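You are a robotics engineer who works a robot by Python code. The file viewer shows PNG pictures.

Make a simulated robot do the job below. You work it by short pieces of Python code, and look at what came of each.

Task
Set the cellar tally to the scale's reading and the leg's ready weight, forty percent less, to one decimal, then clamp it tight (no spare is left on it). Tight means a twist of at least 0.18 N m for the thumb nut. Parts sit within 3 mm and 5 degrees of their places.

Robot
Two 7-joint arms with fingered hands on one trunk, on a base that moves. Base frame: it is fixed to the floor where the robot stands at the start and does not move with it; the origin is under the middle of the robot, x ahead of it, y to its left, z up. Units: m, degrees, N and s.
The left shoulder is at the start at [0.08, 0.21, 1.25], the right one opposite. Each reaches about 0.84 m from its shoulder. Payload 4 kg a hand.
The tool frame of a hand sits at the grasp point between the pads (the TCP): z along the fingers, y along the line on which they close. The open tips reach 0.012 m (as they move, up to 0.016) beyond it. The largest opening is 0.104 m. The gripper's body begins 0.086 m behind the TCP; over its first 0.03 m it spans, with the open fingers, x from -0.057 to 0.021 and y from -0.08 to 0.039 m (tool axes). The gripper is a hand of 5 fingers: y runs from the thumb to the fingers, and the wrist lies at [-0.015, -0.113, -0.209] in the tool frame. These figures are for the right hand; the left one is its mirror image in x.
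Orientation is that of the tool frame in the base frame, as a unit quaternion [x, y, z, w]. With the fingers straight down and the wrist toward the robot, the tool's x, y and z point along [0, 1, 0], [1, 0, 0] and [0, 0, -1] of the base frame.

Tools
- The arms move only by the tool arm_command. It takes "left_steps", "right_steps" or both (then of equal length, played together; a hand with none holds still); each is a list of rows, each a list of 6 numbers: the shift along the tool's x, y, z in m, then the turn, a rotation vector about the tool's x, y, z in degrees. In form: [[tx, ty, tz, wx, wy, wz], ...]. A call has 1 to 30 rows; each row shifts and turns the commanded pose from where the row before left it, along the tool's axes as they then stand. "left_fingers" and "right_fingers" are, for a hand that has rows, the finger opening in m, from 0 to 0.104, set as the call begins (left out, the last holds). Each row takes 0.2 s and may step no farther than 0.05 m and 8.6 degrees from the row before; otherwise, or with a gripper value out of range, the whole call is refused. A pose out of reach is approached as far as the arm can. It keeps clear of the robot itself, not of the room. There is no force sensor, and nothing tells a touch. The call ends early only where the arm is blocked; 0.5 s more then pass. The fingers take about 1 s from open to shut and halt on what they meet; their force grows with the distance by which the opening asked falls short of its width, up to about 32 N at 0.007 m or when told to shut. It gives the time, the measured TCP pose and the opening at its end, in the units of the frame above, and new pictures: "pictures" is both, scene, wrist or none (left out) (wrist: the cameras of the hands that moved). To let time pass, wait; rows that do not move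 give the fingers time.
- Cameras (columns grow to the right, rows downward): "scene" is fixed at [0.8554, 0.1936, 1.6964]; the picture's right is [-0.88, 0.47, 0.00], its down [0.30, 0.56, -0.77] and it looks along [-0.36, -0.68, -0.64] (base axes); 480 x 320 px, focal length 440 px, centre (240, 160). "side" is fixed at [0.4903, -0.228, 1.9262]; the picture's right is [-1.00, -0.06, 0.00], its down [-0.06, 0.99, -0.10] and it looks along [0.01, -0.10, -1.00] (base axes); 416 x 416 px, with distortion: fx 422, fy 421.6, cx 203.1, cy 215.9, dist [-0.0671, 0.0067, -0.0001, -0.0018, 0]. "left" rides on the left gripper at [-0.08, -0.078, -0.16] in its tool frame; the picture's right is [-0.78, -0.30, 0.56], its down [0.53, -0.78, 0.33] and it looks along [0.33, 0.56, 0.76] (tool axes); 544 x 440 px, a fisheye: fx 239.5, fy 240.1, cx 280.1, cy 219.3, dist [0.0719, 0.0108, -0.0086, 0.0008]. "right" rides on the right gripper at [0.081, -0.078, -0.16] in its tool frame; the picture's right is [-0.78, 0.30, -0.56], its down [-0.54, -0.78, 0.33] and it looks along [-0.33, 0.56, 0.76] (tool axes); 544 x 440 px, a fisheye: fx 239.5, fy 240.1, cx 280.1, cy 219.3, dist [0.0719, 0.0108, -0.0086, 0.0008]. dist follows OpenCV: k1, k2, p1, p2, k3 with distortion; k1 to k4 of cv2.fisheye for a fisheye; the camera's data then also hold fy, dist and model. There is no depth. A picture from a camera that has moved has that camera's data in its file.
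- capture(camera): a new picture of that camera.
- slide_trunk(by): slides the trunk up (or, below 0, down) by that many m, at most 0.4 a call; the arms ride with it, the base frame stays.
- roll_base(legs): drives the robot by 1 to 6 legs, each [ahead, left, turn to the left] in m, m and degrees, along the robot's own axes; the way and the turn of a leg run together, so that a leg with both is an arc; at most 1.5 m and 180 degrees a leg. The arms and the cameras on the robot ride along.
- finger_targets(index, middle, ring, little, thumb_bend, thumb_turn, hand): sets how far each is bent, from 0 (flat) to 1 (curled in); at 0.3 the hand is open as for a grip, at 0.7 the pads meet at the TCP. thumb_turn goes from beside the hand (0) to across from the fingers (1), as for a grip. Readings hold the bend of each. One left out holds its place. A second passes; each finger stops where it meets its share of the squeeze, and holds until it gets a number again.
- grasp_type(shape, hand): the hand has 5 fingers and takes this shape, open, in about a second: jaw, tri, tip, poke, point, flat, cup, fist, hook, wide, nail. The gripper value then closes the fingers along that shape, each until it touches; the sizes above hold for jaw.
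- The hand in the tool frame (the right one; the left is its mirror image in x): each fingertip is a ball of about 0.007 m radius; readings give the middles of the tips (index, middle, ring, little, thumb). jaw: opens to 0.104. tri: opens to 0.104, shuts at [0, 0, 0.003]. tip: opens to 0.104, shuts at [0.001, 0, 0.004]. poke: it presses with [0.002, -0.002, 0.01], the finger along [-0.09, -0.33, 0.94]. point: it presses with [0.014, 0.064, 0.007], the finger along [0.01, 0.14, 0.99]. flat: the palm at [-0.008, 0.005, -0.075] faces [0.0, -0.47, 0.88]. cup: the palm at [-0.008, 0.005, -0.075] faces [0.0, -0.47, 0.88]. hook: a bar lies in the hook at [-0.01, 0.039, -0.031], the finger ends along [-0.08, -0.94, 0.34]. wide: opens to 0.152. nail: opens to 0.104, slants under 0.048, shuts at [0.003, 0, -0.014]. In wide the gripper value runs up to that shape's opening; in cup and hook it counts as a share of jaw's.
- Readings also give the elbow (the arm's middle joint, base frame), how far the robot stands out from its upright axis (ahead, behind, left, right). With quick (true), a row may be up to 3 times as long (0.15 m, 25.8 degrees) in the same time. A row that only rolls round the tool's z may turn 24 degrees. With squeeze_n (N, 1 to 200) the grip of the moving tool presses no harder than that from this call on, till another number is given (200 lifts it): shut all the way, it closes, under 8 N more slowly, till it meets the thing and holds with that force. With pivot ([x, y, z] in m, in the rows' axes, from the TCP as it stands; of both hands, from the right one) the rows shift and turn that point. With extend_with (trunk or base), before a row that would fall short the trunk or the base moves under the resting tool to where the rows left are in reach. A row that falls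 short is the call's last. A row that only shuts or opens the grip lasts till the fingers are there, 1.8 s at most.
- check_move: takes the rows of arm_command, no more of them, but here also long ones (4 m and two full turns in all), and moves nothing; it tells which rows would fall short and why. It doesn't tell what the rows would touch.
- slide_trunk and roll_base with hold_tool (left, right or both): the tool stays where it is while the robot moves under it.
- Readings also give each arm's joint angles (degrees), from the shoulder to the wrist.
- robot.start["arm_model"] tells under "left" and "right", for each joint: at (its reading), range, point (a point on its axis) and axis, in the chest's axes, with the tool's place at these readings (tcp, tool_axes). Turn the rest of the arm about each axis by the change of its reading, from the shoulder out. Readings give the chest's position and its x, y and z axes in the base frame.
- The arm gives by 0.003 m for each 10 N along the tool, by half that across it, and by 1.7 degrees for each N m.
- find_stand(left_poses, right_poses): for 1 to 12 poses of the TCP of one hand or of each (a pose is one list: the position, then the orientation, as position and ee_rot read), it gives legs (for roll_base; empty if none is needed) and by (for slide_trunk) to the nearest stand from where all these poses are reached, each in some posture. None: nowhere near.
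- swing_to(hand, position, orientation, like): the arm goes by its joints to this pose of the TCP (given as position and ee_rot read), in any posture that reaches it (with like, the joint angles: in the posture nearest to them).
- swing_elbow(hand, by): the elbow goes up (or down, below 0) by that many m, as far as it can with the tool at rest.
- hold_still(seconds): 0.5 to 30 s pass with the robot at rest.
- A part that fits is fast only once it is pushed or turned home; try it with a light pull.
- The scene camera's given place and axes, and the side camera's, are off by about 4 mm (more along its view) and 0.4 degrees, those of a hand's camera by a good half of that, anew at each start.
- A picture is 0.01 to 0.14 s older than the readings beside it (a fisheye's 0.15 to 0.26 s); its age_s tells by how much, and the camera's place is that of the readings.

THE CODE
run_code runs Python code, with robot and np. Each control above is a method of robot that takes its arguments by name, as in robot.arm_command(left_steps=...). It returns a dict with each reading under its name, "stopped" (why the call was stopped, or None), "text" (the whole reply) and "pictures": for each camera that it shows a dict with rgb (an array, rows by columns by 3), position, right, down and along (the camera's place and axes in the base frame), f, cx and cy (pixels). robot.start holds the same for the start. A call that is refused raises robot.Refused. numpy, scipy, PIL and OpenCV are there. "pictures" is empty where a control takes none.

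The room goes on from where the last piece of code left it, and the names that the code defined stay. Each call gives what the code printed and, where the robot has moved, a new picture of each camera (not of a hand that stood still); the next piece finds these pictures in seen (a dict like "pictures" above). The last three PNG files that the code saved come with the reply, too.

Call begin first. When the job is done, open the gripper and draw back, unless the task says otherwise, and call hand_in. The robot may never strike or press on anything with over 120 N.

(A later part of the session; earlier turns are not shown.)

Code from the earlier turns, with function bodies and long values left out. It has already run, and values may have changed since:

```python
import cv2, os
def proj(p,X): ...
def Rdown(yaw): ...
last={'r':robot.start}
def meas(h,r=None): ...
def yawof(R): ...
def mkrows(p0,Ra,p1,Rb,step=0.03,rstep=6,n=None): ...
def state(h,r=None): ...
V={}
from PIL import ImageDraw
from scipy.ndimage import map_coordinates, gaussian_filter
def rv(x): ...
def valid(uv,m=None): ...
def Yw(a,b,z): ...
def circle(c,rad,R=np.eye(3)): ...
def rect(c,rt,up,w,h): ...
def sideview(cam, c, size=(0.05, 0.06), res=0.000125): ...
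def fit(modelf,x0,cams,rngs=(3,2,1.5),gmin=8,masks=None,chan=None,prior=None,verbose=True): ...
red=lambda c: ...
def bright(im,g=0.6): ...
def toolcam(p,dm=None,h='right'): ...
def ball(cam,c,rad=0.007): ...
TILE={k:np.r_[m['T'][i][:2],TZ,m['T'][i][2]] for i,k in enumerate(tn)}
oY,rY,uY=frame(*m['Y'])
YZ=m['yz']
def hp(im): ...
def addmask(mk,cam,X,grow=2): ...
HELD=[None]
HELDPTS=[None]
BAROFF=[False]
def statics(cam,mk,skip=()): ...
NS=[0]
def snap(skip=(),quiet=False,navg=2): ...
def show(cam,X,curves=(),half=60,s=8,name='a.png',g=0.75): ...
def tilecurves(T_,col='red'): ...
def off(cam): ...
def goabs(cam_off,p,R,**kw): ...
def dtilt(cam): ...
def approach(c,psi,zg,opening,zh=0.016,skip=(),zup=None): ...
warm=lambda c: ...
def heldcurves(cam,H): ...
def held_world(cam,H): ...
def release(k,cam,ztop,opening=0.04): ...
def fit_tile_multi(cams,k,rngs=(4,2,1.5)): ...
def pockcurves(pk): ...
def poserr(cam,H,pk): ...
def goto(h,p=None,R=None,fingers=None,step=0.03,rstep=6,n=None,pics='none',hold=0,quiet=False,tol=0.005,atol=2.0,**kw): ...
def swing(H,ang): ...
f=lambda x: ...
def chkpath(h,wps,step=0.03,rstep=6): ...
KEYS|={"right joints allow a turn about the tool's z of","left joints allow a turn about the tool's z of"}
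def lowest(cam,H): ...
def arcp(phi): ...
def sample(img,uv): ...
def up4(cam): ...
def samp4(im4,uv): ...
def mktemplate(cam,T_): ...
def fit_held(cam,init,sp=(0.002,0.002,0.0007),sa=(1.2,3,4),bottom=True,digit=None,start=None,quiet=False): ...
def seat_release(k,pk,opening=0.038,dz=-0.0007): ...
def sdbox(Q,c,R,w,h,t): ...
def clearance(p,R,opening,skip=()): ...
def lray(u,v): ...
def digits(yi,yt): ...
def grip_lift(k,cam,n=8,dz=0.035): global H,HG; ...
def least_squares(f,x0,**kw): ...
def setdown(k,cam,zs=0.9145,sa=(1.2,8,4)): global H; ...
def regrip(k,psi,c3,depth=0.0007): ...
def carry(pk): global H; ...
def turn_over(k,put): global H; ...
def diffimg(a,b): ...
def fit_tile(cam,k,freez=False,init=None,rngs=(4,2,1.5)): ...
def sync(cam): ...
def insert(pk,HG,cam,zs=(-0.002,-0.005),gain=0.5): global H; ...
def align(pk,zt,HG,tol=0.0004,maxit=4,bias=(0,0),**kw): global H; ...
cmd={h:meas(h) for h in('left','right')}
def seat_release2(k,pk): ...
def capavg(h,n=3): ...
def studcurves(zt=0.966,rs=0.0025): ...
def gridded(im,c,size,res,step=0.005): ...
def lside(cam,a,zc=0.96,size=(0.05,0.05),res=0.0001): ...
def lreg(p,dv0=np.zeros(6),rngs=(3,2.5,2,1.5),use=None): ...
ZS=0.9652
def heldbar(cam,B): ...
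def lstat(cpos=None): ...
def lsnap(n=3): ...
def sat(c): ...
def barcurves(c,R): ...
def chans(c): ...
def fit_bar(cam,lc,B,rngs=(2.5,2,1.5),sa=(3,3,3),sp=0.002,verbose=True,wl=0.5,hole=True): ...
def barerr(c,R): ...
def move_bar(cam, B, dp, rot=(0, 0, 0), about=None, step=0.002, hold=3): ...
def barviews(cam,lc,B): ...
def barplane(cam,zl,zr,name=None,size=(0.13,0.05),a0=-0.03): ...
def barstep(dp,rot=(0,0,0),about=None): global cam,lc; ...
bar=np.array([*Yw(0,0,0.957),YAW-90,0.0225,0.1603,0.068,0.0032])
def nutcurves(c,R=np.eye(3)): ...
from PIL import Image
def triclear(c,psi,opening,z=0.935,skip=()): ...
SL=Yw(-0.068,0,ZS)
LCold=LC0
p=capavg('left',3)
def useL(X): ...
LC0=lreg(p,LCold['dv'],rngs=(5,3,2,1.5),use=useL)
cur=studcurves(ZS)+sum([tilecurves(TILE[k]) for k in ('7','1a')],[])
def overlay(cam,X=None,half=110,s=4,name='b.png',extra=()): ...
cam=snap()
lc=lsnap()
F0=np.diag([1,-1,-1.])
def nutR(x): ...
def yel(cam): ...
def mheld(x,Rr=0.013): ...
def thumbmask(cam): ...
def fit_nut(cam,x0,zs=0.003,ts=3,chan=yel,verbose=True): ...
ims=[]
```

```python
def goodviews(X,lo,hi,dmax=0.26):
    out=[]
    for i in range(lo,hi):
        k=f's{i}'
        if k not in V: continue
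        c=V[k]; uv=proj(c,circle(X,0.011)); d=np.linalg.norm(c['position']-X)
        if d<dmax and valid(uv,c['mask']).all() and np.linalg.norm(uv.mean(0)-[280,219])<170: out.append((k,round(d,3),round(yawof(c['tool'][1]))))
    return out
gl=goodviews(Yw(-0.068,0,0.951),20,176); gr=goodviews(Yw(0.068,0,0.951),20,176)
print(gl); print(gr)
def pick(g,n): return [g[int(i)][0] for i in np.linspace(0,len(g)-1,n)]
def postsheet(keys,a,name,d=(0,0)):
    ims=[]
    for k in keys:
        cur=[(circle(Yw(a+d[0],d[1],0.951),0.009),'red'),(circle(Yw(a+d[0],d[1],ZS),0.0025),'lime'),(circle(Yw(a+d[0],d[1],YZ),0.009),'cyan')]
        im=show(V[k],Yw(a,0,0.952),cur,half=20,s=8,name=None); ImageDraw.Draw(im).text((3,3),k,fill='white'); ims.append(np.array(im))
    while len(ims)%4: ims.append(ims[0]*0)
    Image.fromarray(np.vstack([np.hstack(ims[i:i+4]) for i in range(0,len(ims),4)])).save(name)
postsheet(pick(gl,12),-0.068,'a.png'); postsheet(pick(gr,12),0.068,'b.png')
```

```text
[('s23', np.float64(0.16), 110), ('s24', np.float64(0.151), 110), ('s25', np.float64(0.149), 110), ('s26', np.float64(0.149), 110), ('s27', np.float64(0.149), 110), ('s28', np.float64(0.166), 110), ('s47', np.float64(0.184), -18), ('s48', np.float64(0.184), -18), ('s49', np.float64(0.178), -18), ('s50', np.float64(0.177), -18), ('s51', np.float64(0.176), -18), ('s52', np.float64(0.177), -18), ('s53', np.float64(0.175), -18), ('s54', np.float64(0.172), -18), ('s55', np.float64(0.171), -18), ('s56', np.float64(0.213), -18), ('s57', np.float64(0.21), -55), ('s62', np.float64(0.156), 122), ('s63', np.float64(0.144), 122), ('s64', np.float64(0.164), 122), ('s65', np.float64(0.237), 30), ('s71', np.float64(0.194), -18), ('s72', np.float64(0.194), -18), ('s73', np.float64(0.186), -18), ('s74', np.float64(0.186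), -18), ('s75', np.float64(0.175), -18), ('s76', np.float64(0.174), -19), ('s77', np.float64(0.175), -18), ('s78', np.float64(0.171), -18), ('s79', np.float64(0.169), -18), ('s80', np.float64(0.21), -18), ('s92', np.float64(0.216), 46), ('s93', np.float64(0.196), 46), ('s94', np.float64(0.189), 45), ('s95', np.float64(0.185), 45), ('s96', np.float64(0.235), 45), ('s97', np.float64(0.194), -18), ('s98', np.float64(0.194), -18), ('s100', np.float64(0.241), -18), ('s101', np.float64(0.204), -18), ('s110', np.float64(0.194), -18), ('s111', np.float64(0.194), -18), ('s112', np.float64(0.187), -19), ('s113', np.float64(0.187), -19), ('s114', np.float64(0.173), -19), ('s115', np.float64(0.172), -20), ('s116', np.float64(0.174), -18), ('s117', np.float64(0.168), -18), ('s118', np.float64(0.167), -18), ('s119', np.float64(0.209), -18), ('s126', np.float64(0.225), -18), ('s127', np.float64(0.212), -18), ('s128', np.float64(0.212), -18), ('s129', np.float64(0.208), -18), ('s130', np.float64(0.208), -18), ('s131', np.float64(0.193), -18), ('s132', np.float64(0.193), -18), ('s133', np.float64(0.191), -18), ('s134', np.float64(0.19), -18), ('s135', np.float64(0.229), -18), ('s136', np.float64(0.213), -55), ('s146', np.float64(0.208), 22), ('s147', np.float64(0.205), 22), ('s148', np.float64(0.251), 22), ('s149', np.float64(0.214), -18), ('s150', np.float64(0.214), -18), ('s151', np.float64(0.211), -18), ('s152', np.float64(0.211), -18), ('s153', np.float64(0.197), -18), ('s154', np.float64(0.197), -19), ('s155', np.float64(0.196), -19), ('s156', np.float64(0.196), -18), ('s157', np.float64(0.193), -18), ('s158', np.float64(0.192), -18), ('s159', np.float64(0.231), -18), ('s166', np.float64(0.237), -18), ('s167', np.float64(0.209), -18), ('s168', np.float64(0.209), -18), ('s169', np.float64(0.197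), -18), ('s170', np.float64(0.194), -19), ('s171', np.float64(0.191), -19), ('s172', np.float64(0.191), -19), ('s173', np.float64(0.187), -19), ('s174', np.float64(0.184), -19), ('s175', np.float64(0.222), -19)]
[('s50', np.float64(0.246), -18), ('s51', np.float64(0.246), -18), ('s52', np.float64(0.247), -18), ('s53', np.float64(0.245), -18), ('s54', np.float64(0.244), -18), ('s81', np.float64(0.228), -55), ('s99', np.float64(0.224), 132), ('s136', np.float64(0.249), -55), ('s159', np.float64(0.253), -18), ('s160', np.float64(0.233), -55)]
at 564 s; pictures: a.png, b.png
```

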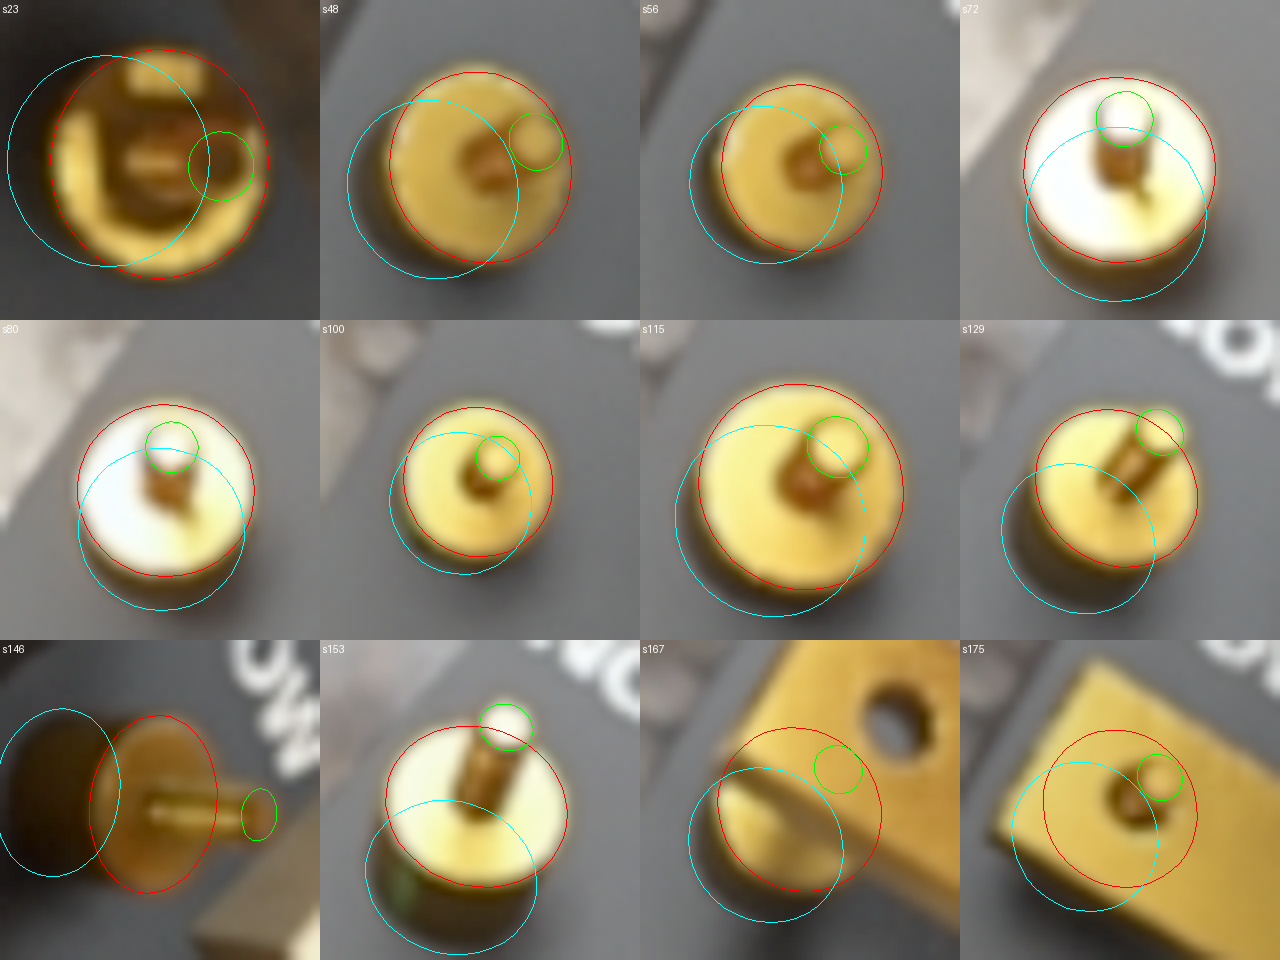

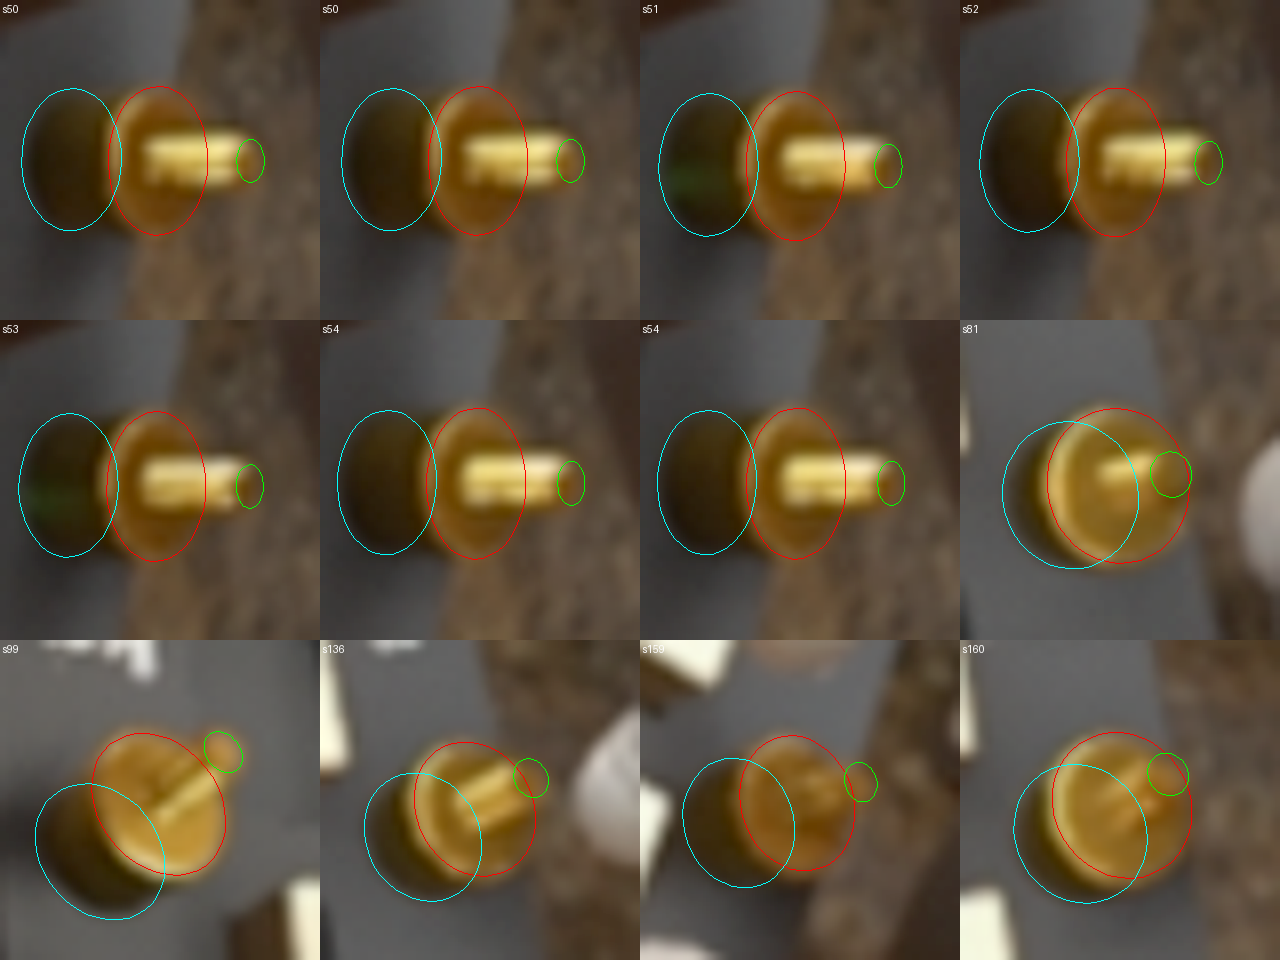

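```python
NUT=np.array([-0.001,-0.0008,0.0,0,0,0.0026])
def nutworld(cam,x=None):
    x=NUT if x is None else x; pt,Rt=cam['tool']; return pt+Rt@x[:3],Rt@nutR(x)
def sidecur(lc,a,curves,zc=0.972,size=(0.06,0.045),res=0.00007,g=0.6):
    c=Yw(a,0,zc); im=gridded(bright(sideview(lc,c,size,res),g),c,size,res); d=ImageDraw.Draw(im); W,H=im.size
    o=lc['position']; n=c-o; n[2]=0; n/=np.linalg.norm(n); rt=np.array([n[1],-n[0],0])
    for C_,col in curves:
        Q=o+(C_-o)*(((c-o)@n)/((C_-o)@n))[:,None]
        d.line([(W/2+((q-c)@rt)/res,H/2-(q[2]-c[2])/res) for q in Q],fill=col,width=1)
    return im
def studcur(a): return [(circle(Yw(a,0,ZS),0.0025),'lime'),(circle(Yw(a,0,0.957),0.0025),'lime'),(rect(Yw(0,0,0.957),rY,uY,0.1603,0.0225),'lime')]
c_,R_=nutworld(cam); print(c_-SL)
sidecur(lc,-0.068,nutcurves(c_,R_)+studcur(-0.068)).save('a.png')
```

```text
[-0.0015 -0.0001  0.0197]
at 564 s; pictures: a.png
```

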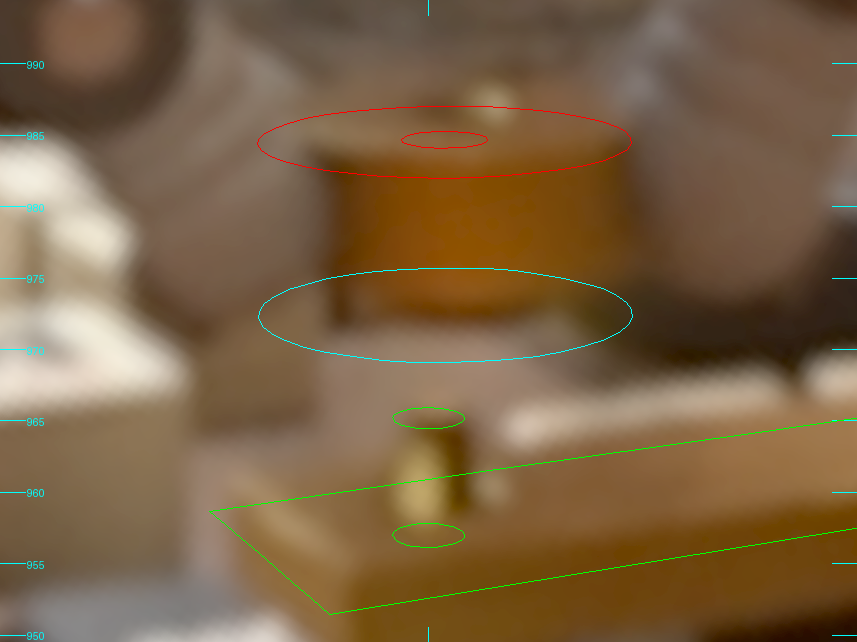

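```python
NUT=np.array([-0.0004,-0.0014,-0.0012,0,0,0.0026]); bar[2]=0.959; ZB=0.959
def play(poses,fingers=None,hold=0,h='right',tol=0.006,**kw):
    p0,Ra=cmd[h]; rows=[]
    for p,R in poses:
        R=Rdown(R) if np.isscalar(R) else R; p=np.array(p,float); rows+=mkrows(p0,Ra,p,R,0.02,8.5); p0,Ra=p,R
    rows+=[[0.]*6]*hold
    while rows:
        a={h+'_steps':rows[:30]}; rows=rows[30:]
        if fingers is not None: a[h+'_fingers']=float(fingers)
        r=robot.arm_command(**a,**kw); last['r']=r
        extra=[l for l in r['text'].split('\n') if l.split(':')[0] not in KEYS]
        if r['stopped'] or extra:
            print('NOTE',r['stopped'],extra)
            if r['stopped'] or any('short' in l for l in extra): cmd[h]=meas(h); state(h); raise RuntimeError('stopped or short')
    cmd[h]=(p0,Ra); pm,Rm=meas(h)
    if np.linalg.norm(pm-p0)>tol: state(h); raise RuntimeError('pose not reached')
    return r
CAL=[]
for psi in (70,95,120,95,70,45,20,-5,-30,-50,-20,20,60):
    r=play([([*SL[:2],0.985],psi)],hold=3); cam=snap(quiet=True); d=off(cam)[0]; pm,Rm=meas('right')
    CAL.append((psi,d,dtilt(cam)))
    print(psi,'vis',np.round(d*1e3,1),np.round(dtilt(cam),2),'read',np.round((pm-cmd['right'][0])*1e3,1),r['right_joint angles'],r['chest position'][2])
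lc=lsnap(); c_,R_=nutworld(cam); print(c_-SL)
def studcur(a): return [(circle(Yw(a,0,ZS),0.0025),'lime'),(rect(Yw(0,0,ZB),rY,uY,0.1603,0.0225),'lime')]
sidecur(lc,-0.068,nutcurves(c_,R_)+studcur(-0.068)).save('a.png')
```

```text
70 vis [-2.4  1.6  0.4] [ 0.34 -0.08 -0.01] read [ 0.8  1.1 -0.4] [68.2, 89.1, -100.8, 103.5, 112.6, -50.6, -45.5] 1.2473
95 vis [-2.   0.7  1.3] [0.3  0.19 0.3 ] read [1.2 0.9 0.2] [60.8, 85.6, -96.8, 91.9, 120.7, -68.9, -72.2] 1.2493
120 vis [-1.5  0.   1.2] [-0.03 -0.08 -0.19] read [0.3 1.2 0.7] [51.6, 84.5, -95.0, 82.0, 122.3, -84.8, -92.6] 1.2508
95 vis [-1.2 -0.3  1.2] [-0.06  0.14 -0.07] read [0.7 0.9 0.9] [60.8, 85.8, -96.8, 92.1, 120.5, -68.8, -71.7] 1.249
70 vis [-2.   1.   1.3] [ 0.02 -0.07  0.4 ] read [ 0.6 -0.5  2.2] [68.0, 89.7, -101.3, 103.6, 112.8, -50.1, -45.4] 1.2507
45 vis [-1.1  1.8 -0. ] [0.37 0.08 0.2 ] read [-0.1  1.7  0.2] [69.0, 99.7, -109.9, 114.2, 93.2, -30.8, -3.4] 1.251
20 vis [-0.7  0.7 -0.8] [-0.03  0.18  0.09] read [0.4 0.9 1. ] [67.8, 95.0, -107.0, 122.4, 56.1, -45.0, 50.1] 1.25
-5 vis [-0.   1.1  0.5] [-0.06 -0.16  0.08] read [0.6 1.1 0.9] [59.6, 88.7, -104.2, 125.4, 43.3, -70.8, 81.7] 1.2503
-30 vis [-0.3  0.9  0.9] [-0.06 -0.03  0.05] read [1.  1.7 0.6] [48.0, 84.0, -101.0, 122.5, 43.4, -94.7, 106.0] 1.2517
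-50 vis [-0.6  0.8  0.7] [-0.03 -0.35 -0.02] read [0.8 1.4 0.2] [39.0, 85.0, -100.9, 116.3, 51.0, -105.7, 126.5] 1.2543
-20 vis [-0.3  1.2  1.2] [-0.11 -0.06  0.22] read [1.5 1.5 0.6] [51.5, 91.1, -105.1, 124.4, 44.9, -82.0, 100.6] 1.2496
20 vis [-1.1  0.1 -0.5] [0.33 0.32 0.15] read [1.  1.3 0.6] [66.4, 99.6, -110.2, 122.3, 55.9, -40.5, 54.1] 1.2509
60 vis [-2.6  0.5  0.7] [-0.    0.11  0.15] read [-1.1 -0.2  0.9] [69.4, 92.4, -104.4, 107.7, 107.1, -42.4, -32.0] 1.2533
[-0.0029 -0.0009  0.0217]
at 583 s; pictures: scene, right, side, a.png
```

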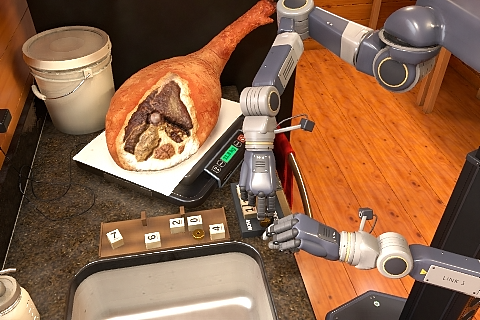

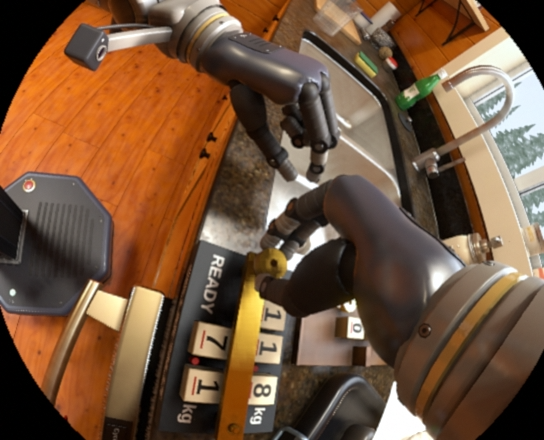

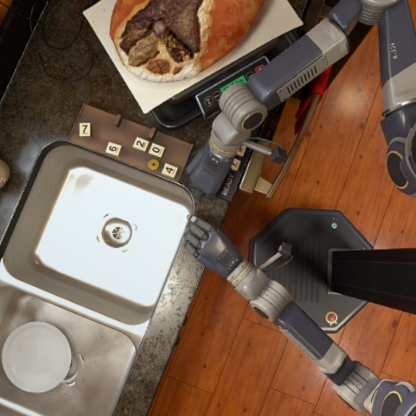

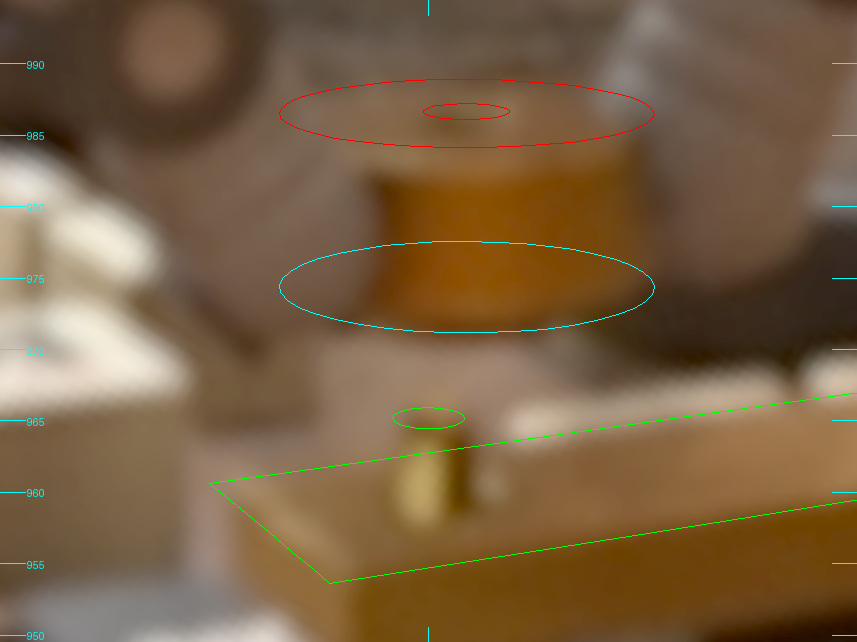

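```python
ims=[]
for k in('s187','s189','s192','s196','s200',f's{NS[0]}'):
    print(k,V[k]['F'][[0,1,4]].ravel()*1e3)
    x=fit_nut(V[k],NUT,zs=0.0005,ts=8)
    im=show(toolcam(V[k]),NUT[:3],nutcurves(NUT[:3],nutR(NUT)),half=26,s=8,name=None); ImageDraw.Draw(im).text((3,3),k,fill='white'); ims.append(np.array(im))
Image.fromarray(np.vstack([np.hstack(ims[:3]),np.hstack(ims[3:])])).save('a.png')
sidecur(lc,-0.068,[],g=0.5).save('b.png')
```

```text
s187 [  8.4  15.3   4.4  -8.8  16.4   4.2   0.2 -18.    2.3]
n 24 med px 0.271 out 6 [ 0.     -0.002  -0.0012  0.9041 -7.7729  0.0026]
s189 [  8.9  15.4   3.5  -9.4  15.5   4.1   0.7 -18.5   2.8]
n 44 med px 0.182 out 2 [-0.0006 -0.0012 -0.0009  0.058  -0.6154  0.0025]
s192 [  8.9  15.4   3.5  -9.2  16.5   4.3   0.7 -18.5   2.8]
n 30 med px 0.126 out 5 [-0.0011 -0.0011 -0.0012  4.0391 -8.5731  0.0018]
s196 [  8.9  15.4   3.5  -8.2  16.7   3.5   1.  -17.    3.2]
n 43 med px 0.079 out 1 [-0.0021  0.0002  0.0026 -0.8791 -2.7371  0.0025]
s200 [  9.4  15.    4.8  -8.2  14.9   4.    1.  -16.7   3.1]
n 37 med px 0.096 out 2 [ 0.0003 -0.0014 -0.0011  1.9119 -1.9322  0.0024]
s202 [  8.4  14.7   3.7  -8.2  14.9   4.    0.2 -17.5   2.8]
n 39 med px 0.105 out 2 [-0.0031  0.0013  0.0045  0.7788 -3.784   0.0028]
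at 583 s; pictures: a.png, b.png
```

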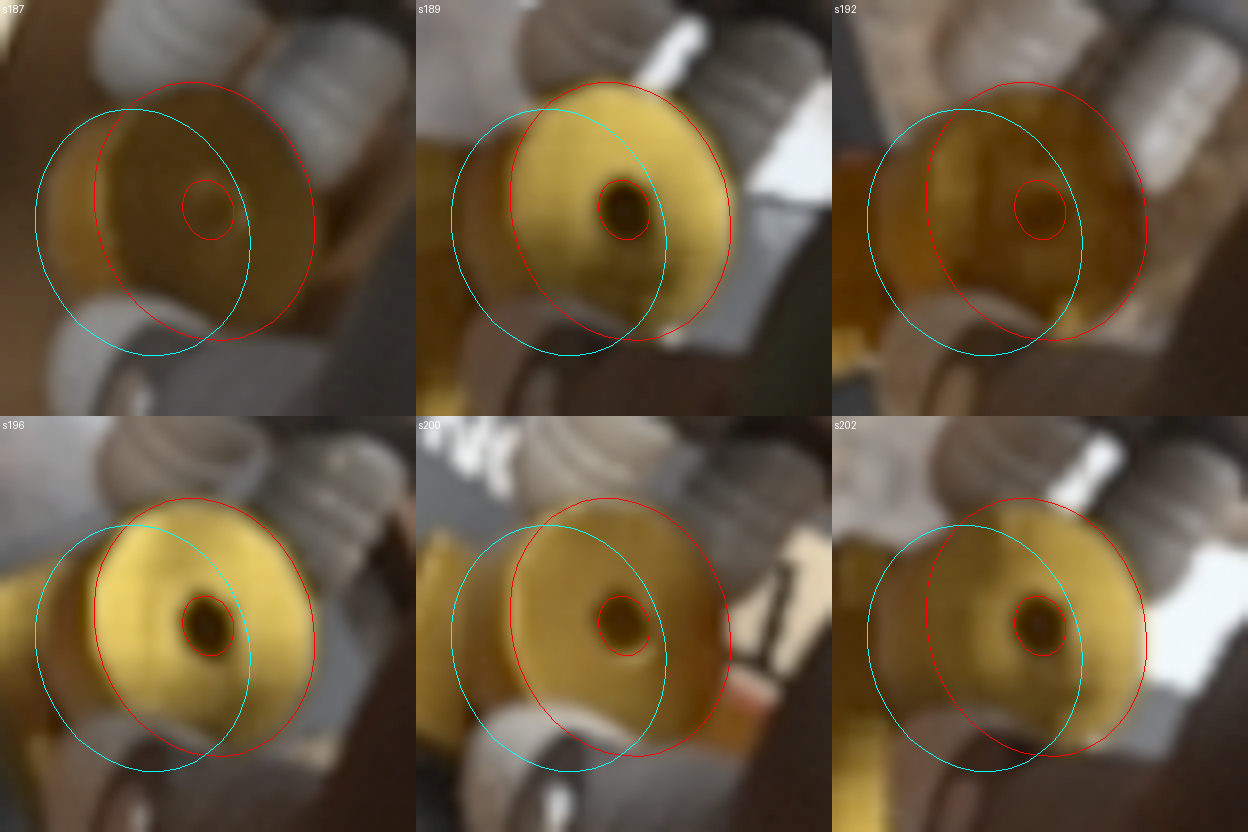

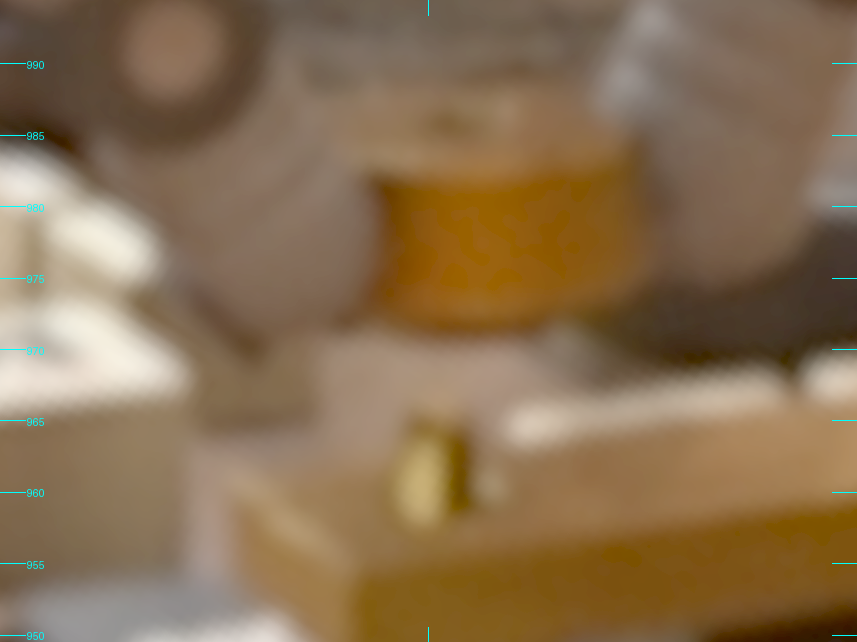

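```python
NUT=np.array([-0.0005,-0.0013,-0.0009,0.5,-2.5,0.0026]); NH=0.012
def nuttool(B,psi,x=None):
    x=NUT if x is None else x; Q=rv(np.radians([x[3],x[4],0])); R=Rdown(psi)@Q.T
    return np.array(B)-R@(x[:3]+Q[:,2]*NH),R
def nutbottom(cam,x=None):
    c_,R_=nutworld(cam,x); return c_-R_[:,2]*NH
def nutgo(B,psi,d,hold=3,**kw):
    p,R=nuttool(B,psi); return play([(p-d,R)],hold=hold,**kw)
def views(cam,a,name='a.png'):
    lc=lsnap(); c_,R_=nutworld(cam)
    A_=sidecur(lc,a,nutcurves(c_,R_)+studcur(a),zc=0.968,size=(0.056,0.036),res=0.00009,g=0.55); B_=sidecur(lc,a,[],zc=0.968,size=(0.056,0.036),res=0.00009,g=0.55)
    S_=Yw(a,0,ZS); C_=show(cam,c_,nutcurves(c_,R_)+[(circle(S_,0.0025),'lime')],half=31,s=10,name=None); D_=show(cam,c_,[],half=31,s=10,name=None)
    W=Image.new('RGB',(1244,400+620)); W.paste(A_,(0,0)); W.paste(B_,(622,0)); W.paste(C_,(0,400)); W.paste(D_,(622,400)); W.save(name); return lc
psi=50; d=np.array([-0.0018,0.001,0.0005]); B_=SL+[0,0,0.002]
for it in range(4):
    nutgo(B_,psi,d); cam=snap(navg=3); e=nutbottom(cam)-B_; print('err',np.round(e*1e3,2))
    if np.linalg.norm(e[:2])<0.0003 and abs(e[2])<0.0008: break
    assert np.linalg.norm(e)<0.003; d=d+e*0.8
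lc=views(cam,-0.068)
```

```text
s203 n=72 med=0.40 vis-cmd mm=[-2.28  1.05 -0.54] deg=[-0.15 -0.03  0.38] dv=[-2.6  0.9 -1.2]
err [-0.46  0.02 -1.04]
s204 n=70 med=0.42 vis-cmd mm=[-2.61  0.84 -1.  ] deg=[-0.07 -0.12  0.35] dv=[-1.2  1.  -3.2]
err [-0.41 -0.19 -0.67]
s205 n=71 med=0.36 vis-cmd mm=[-2.63  0.87 -0.35] deg=[-0.08 -0.05  0.34] dv=[-1.   1.1 -2.1]
err [-0.12 -0.01  0.51]
at 586 s; pictures: scene, right, side, a.png
```

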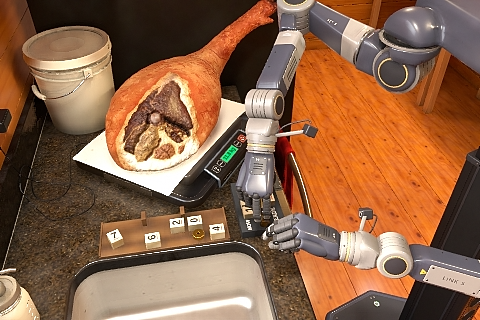

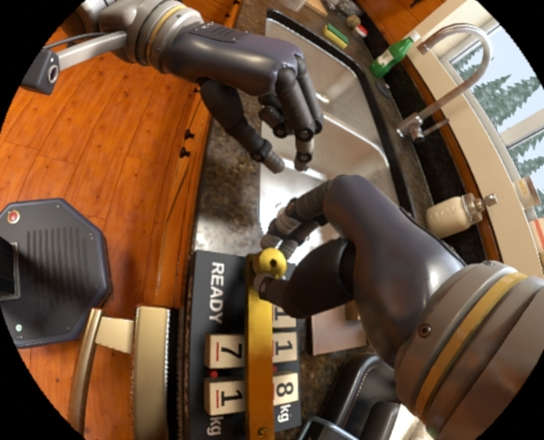

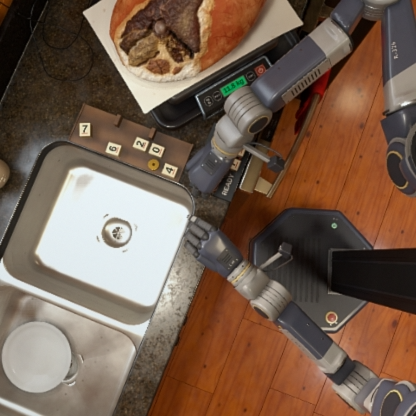

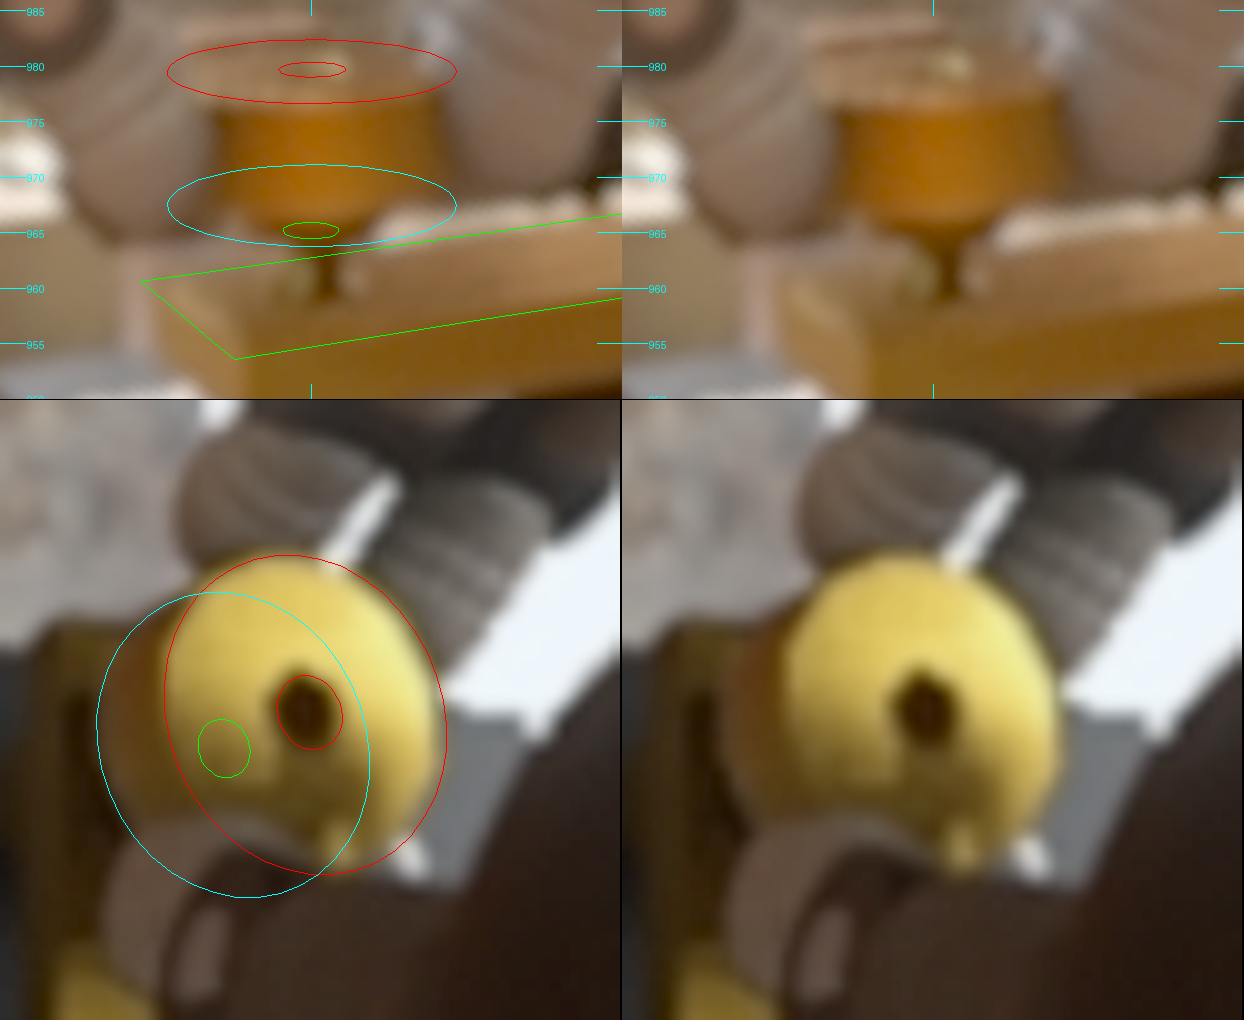

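```python
def holepx(cam,x=None):
    x=NUT if x is None else x; tc=toolcam(cam); uv=proj(tc,x[:3])[0]; g=red(cam)
    j,i=np.meshgrid(np.arange(-6,6.01,0.25),np.arange(-6,6.01,0.25))
    for it in range(4):
        v=map_coordinates(g,[uv[1]+i,uv[0]+j],order=3); rr=np.hypot(i,j); bg=np.percentile(v[(rr>4.5)&(rr<6)],25); lo=v[rr<3].min()
        w=np.clip((bg+lo)/2+0.2*(bg-lo)-v,0,None)*(rr<4.5); uv=uv+np.array([(w*j).sum(),(w*i).sum()])/max(w.sum(),1e-9)
    return uv
print('model',proj(toolcam(cam),NUT[:3])[0],'seen',holepx(cam),[np.round(holepx(V[k]),2) for k in('s189','s196','s200','s202','s203','s204')])
t0=dtilt(cam)
for dz in (0.0003,-0.0012):
    B_=SL+[0,0,dz]; nutgo(B_,psi,d); cam=snap(navg=3); e=nutbottom(cam)-B_; print(dz,'err',np.round(e*1e3,2),'tilt',np.round(dtilt(cam)-t0,2),'hole',np.round(holepx(cam),2))
lc=views(cam,-0.068)
```

```text
model [273.5407 262.798 ] seen [272.9506 263.3551] [array([273.83, 263.37]), array([273.53, 263.18]), array([273.28, 262.16]), array([273.48, 263.17]), array([272.82, 263.45]), array([272.79, 263.24])]
s206 n=71 med=0.35 vis-cmd mm=[-2.66  0.96  0.32] deg=[-0.1  -0.03  0.38] dv=[-1.8  0.1 -1.6]
0.0003 err [-0.15  0.08  1.18] tilt [-0.02  0.02  0.04] hole [273.05 263.36]
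s207 n=72 med=0.41 vis-cmd mm=[-2.87  0.83  0.7 ] deg=[-0.06 -0.07  0.38] dv=[-1.5 -0.4 -1.5]
-0.0012 err [-0.36 -0.05  1.56] tilt [ 0.02 -0.02  0.05] hole [273.55 263.05]
at 588 s; pictures: scene, side, a.png
```

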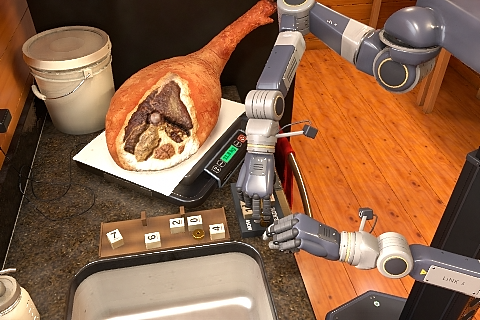

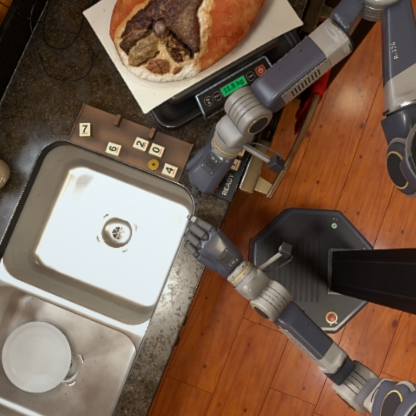

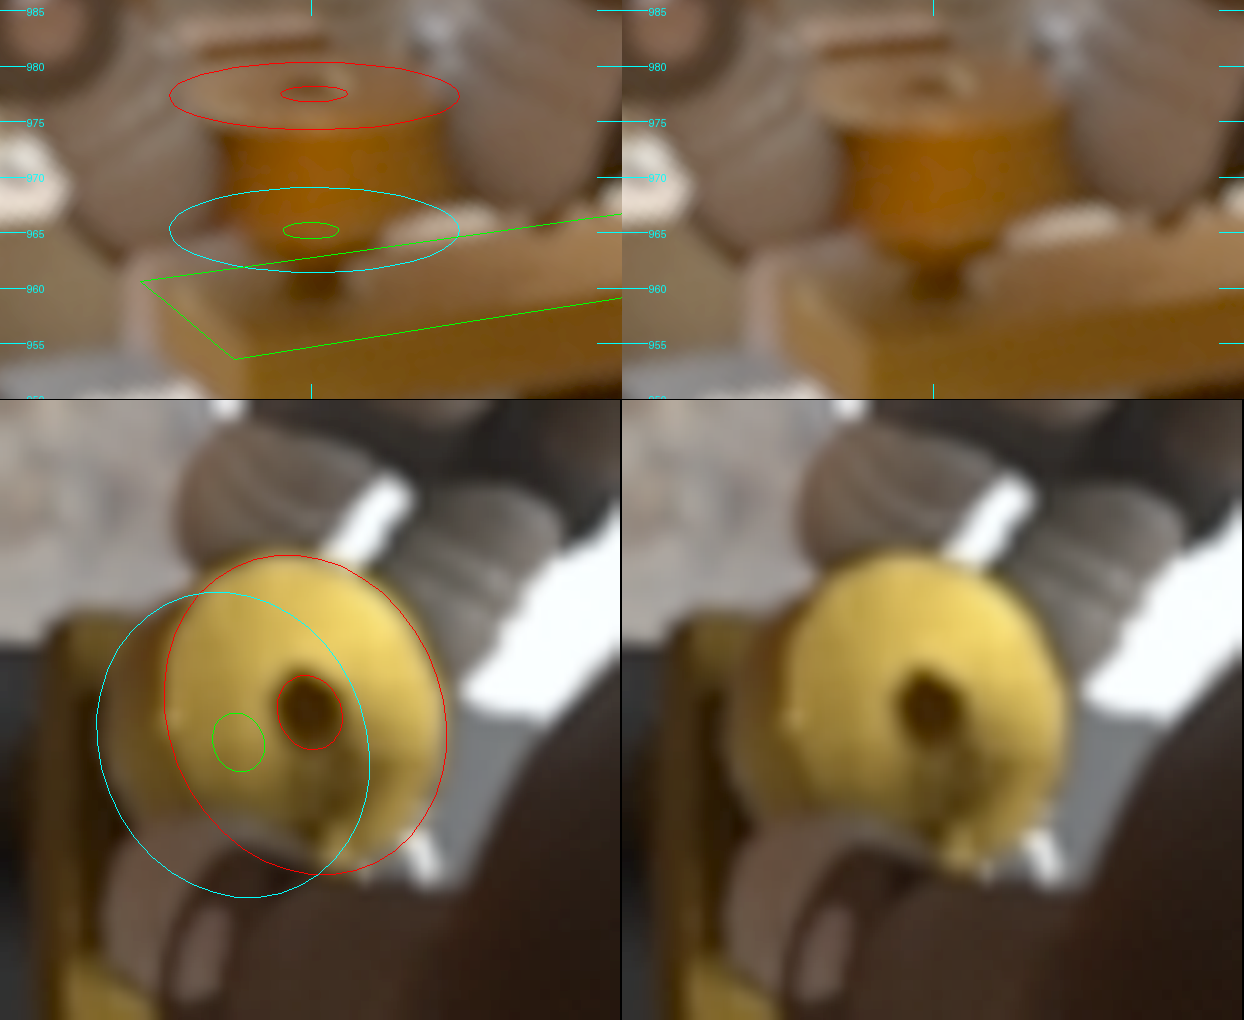

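```python
for dz in (-0.0022,-0.0034):
    B_=SL+[0,0,dz]; nutgo(B_,psi,d); cam=snap(navg=3); e=nutbottom(cam)-B_; print(dz,'err',np.round(e*1e3,2),'tilt',np.round(dtilt(cam)-t0,2),'hole',np.round(holepx(cam),2),np.round(cam['F'][[0,1,4]].ravel()*1e3,1))
lc=views(cam,-0.068)
```

```text
s208 n=72 med=0.33 vis-cmd mm=[-2.8   0.99  1.51] deg=[-0.08 -0.08  0.32] dv=[-1.5 -0.5 -1.4]
-0.0022 err [-0.29  0.11  2.38] tilt [-0.   -0.03 -0.01] hole [273.71 263.27] [  8.4  14.7   3.7  -8.4  15.1   2.9   0.4 -18.    2.5]
s209 n=71 med=0.40 vis-cmd mm=[-2.73  0.88  2.47] deg=[ 0.03 -0.09  0.38] dv=[-1.   1.5 -0.7]
-0.0034 err [-0.21  0.02  3.33] tilt [ 0.11 -0.04  0.04] hole [273.78 262.94] [  8.4  14.7   3.7  -8.4  15.1   2.9   0.4 -18.    2.5]
at 590 s; pictures: scene, side, a.png
```

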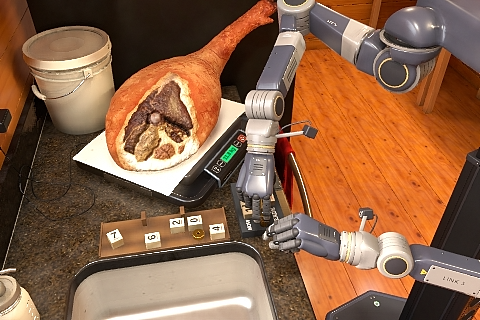

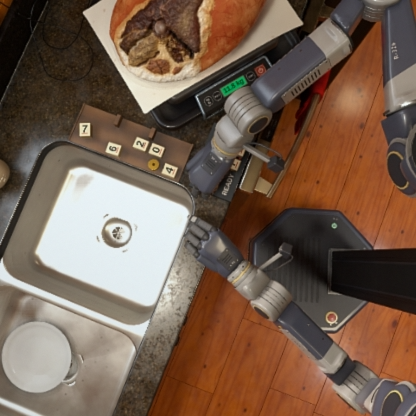

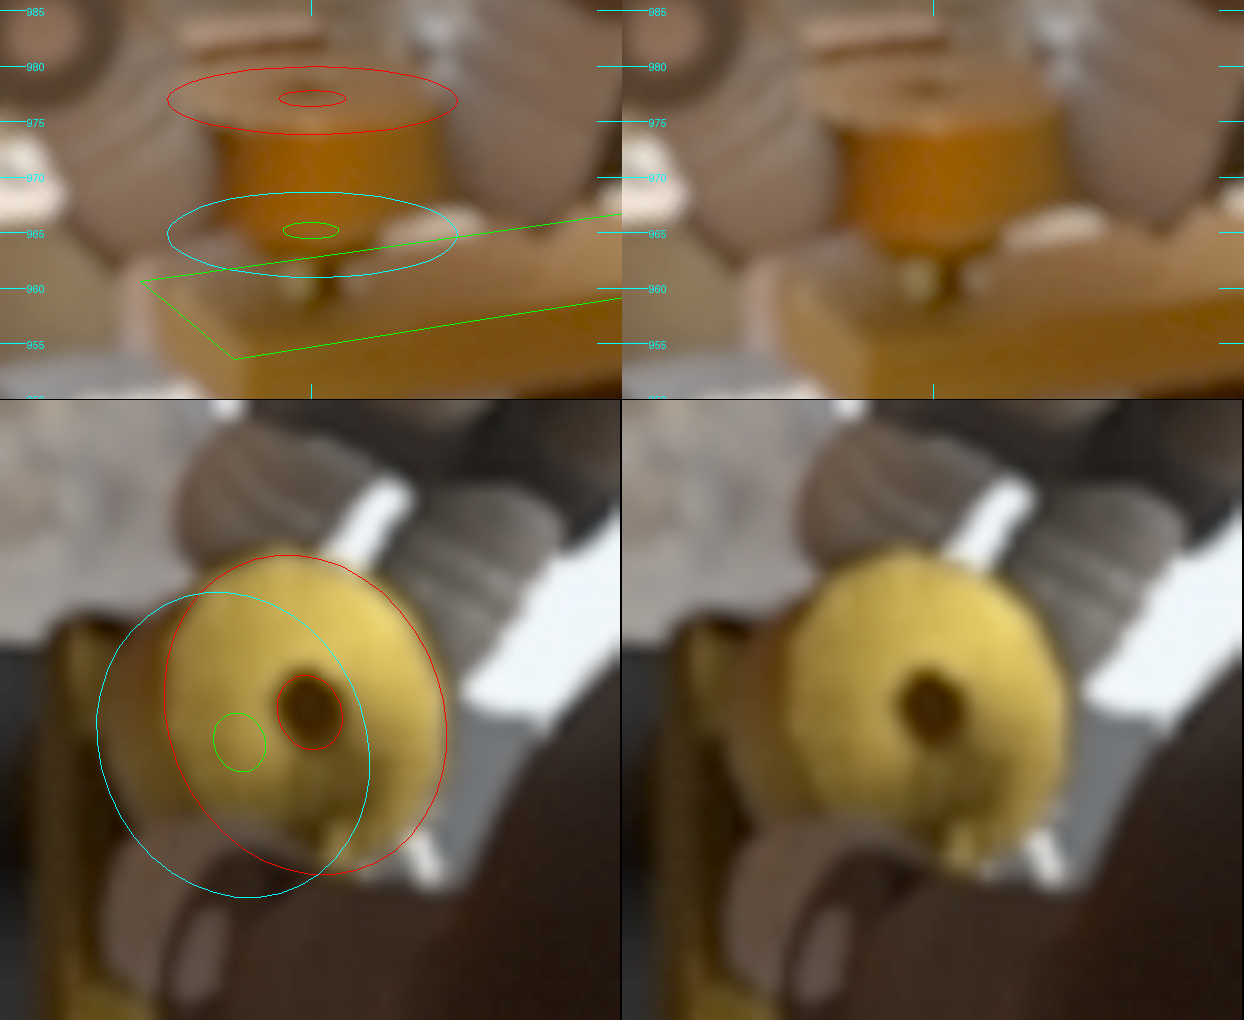

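```python
PS=[-50,-30,-5,20,50,70,95,120]
DL=np.array([[-0.6,-0.3,-0.2,-1.0,-2.5,-2.3,-1.7,-1.5],[0.8,0.9,1.1,0.6,0.9,1.1,0.3,0.0],[0.7,0.9,0.5,-0.4,-0.6,0.5,1.0,1.1]])*1e-3
def dff(psi,D=None): D=DL if D is None else D; return np.array([np.interp(psi,PS,D[i]) for i in range(3)])
def stroke(B,p0,p1,D=None,dz=0,hold=3,st=8,x=None,**kw):
    n=int(np.ceil(abs(p1-p0)/st)); poses=[]
    for i in range(n+1):
        ps=p0+(p1-p0)*i/n; p,R=nuttool(np.array(B)+[0,0,dz*i/n],ps,x); poses.append((p-dff(ps,D),R))
    return play(poses,hold=hold,**kw)
def report(tag,S_):
    cam=snap(navg=3,quiet=True); e=nutbottom(cam)-S_
    print(tag,'yaw',round(yawof(cam['tool'][1]),1),'nut-stud',np.round(e*1e3,2),'vis-cmd',np.round(off(cam)[0]*1e3,2),'tilt',np.round(dtilt(cam),2),'hole',np.round(holepx(cam),2),np.round(cam['F'][[0,1,4]].ravel()*1e3,1)); return cam
B_=SL+[0,0,-0.0015]
stroke(B_,50,85); cam=report('85',SL)
stroke(B_,85,120); cam=report('120',SL)
stroke(B_,120,85); cam=report('85',SL)
stroke(B_,85,50); cam=report('50',SL)
lc=views(cam,-0.068)
```

```text
85 yaw 84.9 nut-stud [-0.12 -0.45  0.19] vis-cmd [-2.04  0.14  2.49] tilt [ 0.18  0.06 -0.1 ] hole [274.24 262.55] [  8.4  14.7   3.7  -8.3  15.2   3.5   1.4 -16.7   2.4]
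120 yaw 120.1 nut-stud [-0.88 -0.8  -0.03] vis-cmd [-2.45 -0.82  2.57] tilt [ 0.13 -0.32  0.05] hole [274.8 263.3] [  9.4  13.4   4.4  -7.2  16.2   3.2   0.3 -17.7   3.6]
85 yaw 85.1 nut-stud [-0.37 -0.46  0.25] vis-cmd [-2.33  0.12  2.55] tilt [ 0.18 -0.04  0.15] hole [274.17 262.64] [  8.8  14.9   3.5  -8.7  15.8   3.5   2.6 -17.1   3.5]
50 yaw 50.2 nut-stud [-0.73  0.02 -0.43] vis-cmd [-3.23  0.96  0.47] tilt [-0.18  0.06  0.18] hole [273.99 262.97] [  8.8  14.9   3.5  -8.7  15.8   3.5   0.7 -17.4   3.3]
at 598 s; pictures: scene, side, a.png
```

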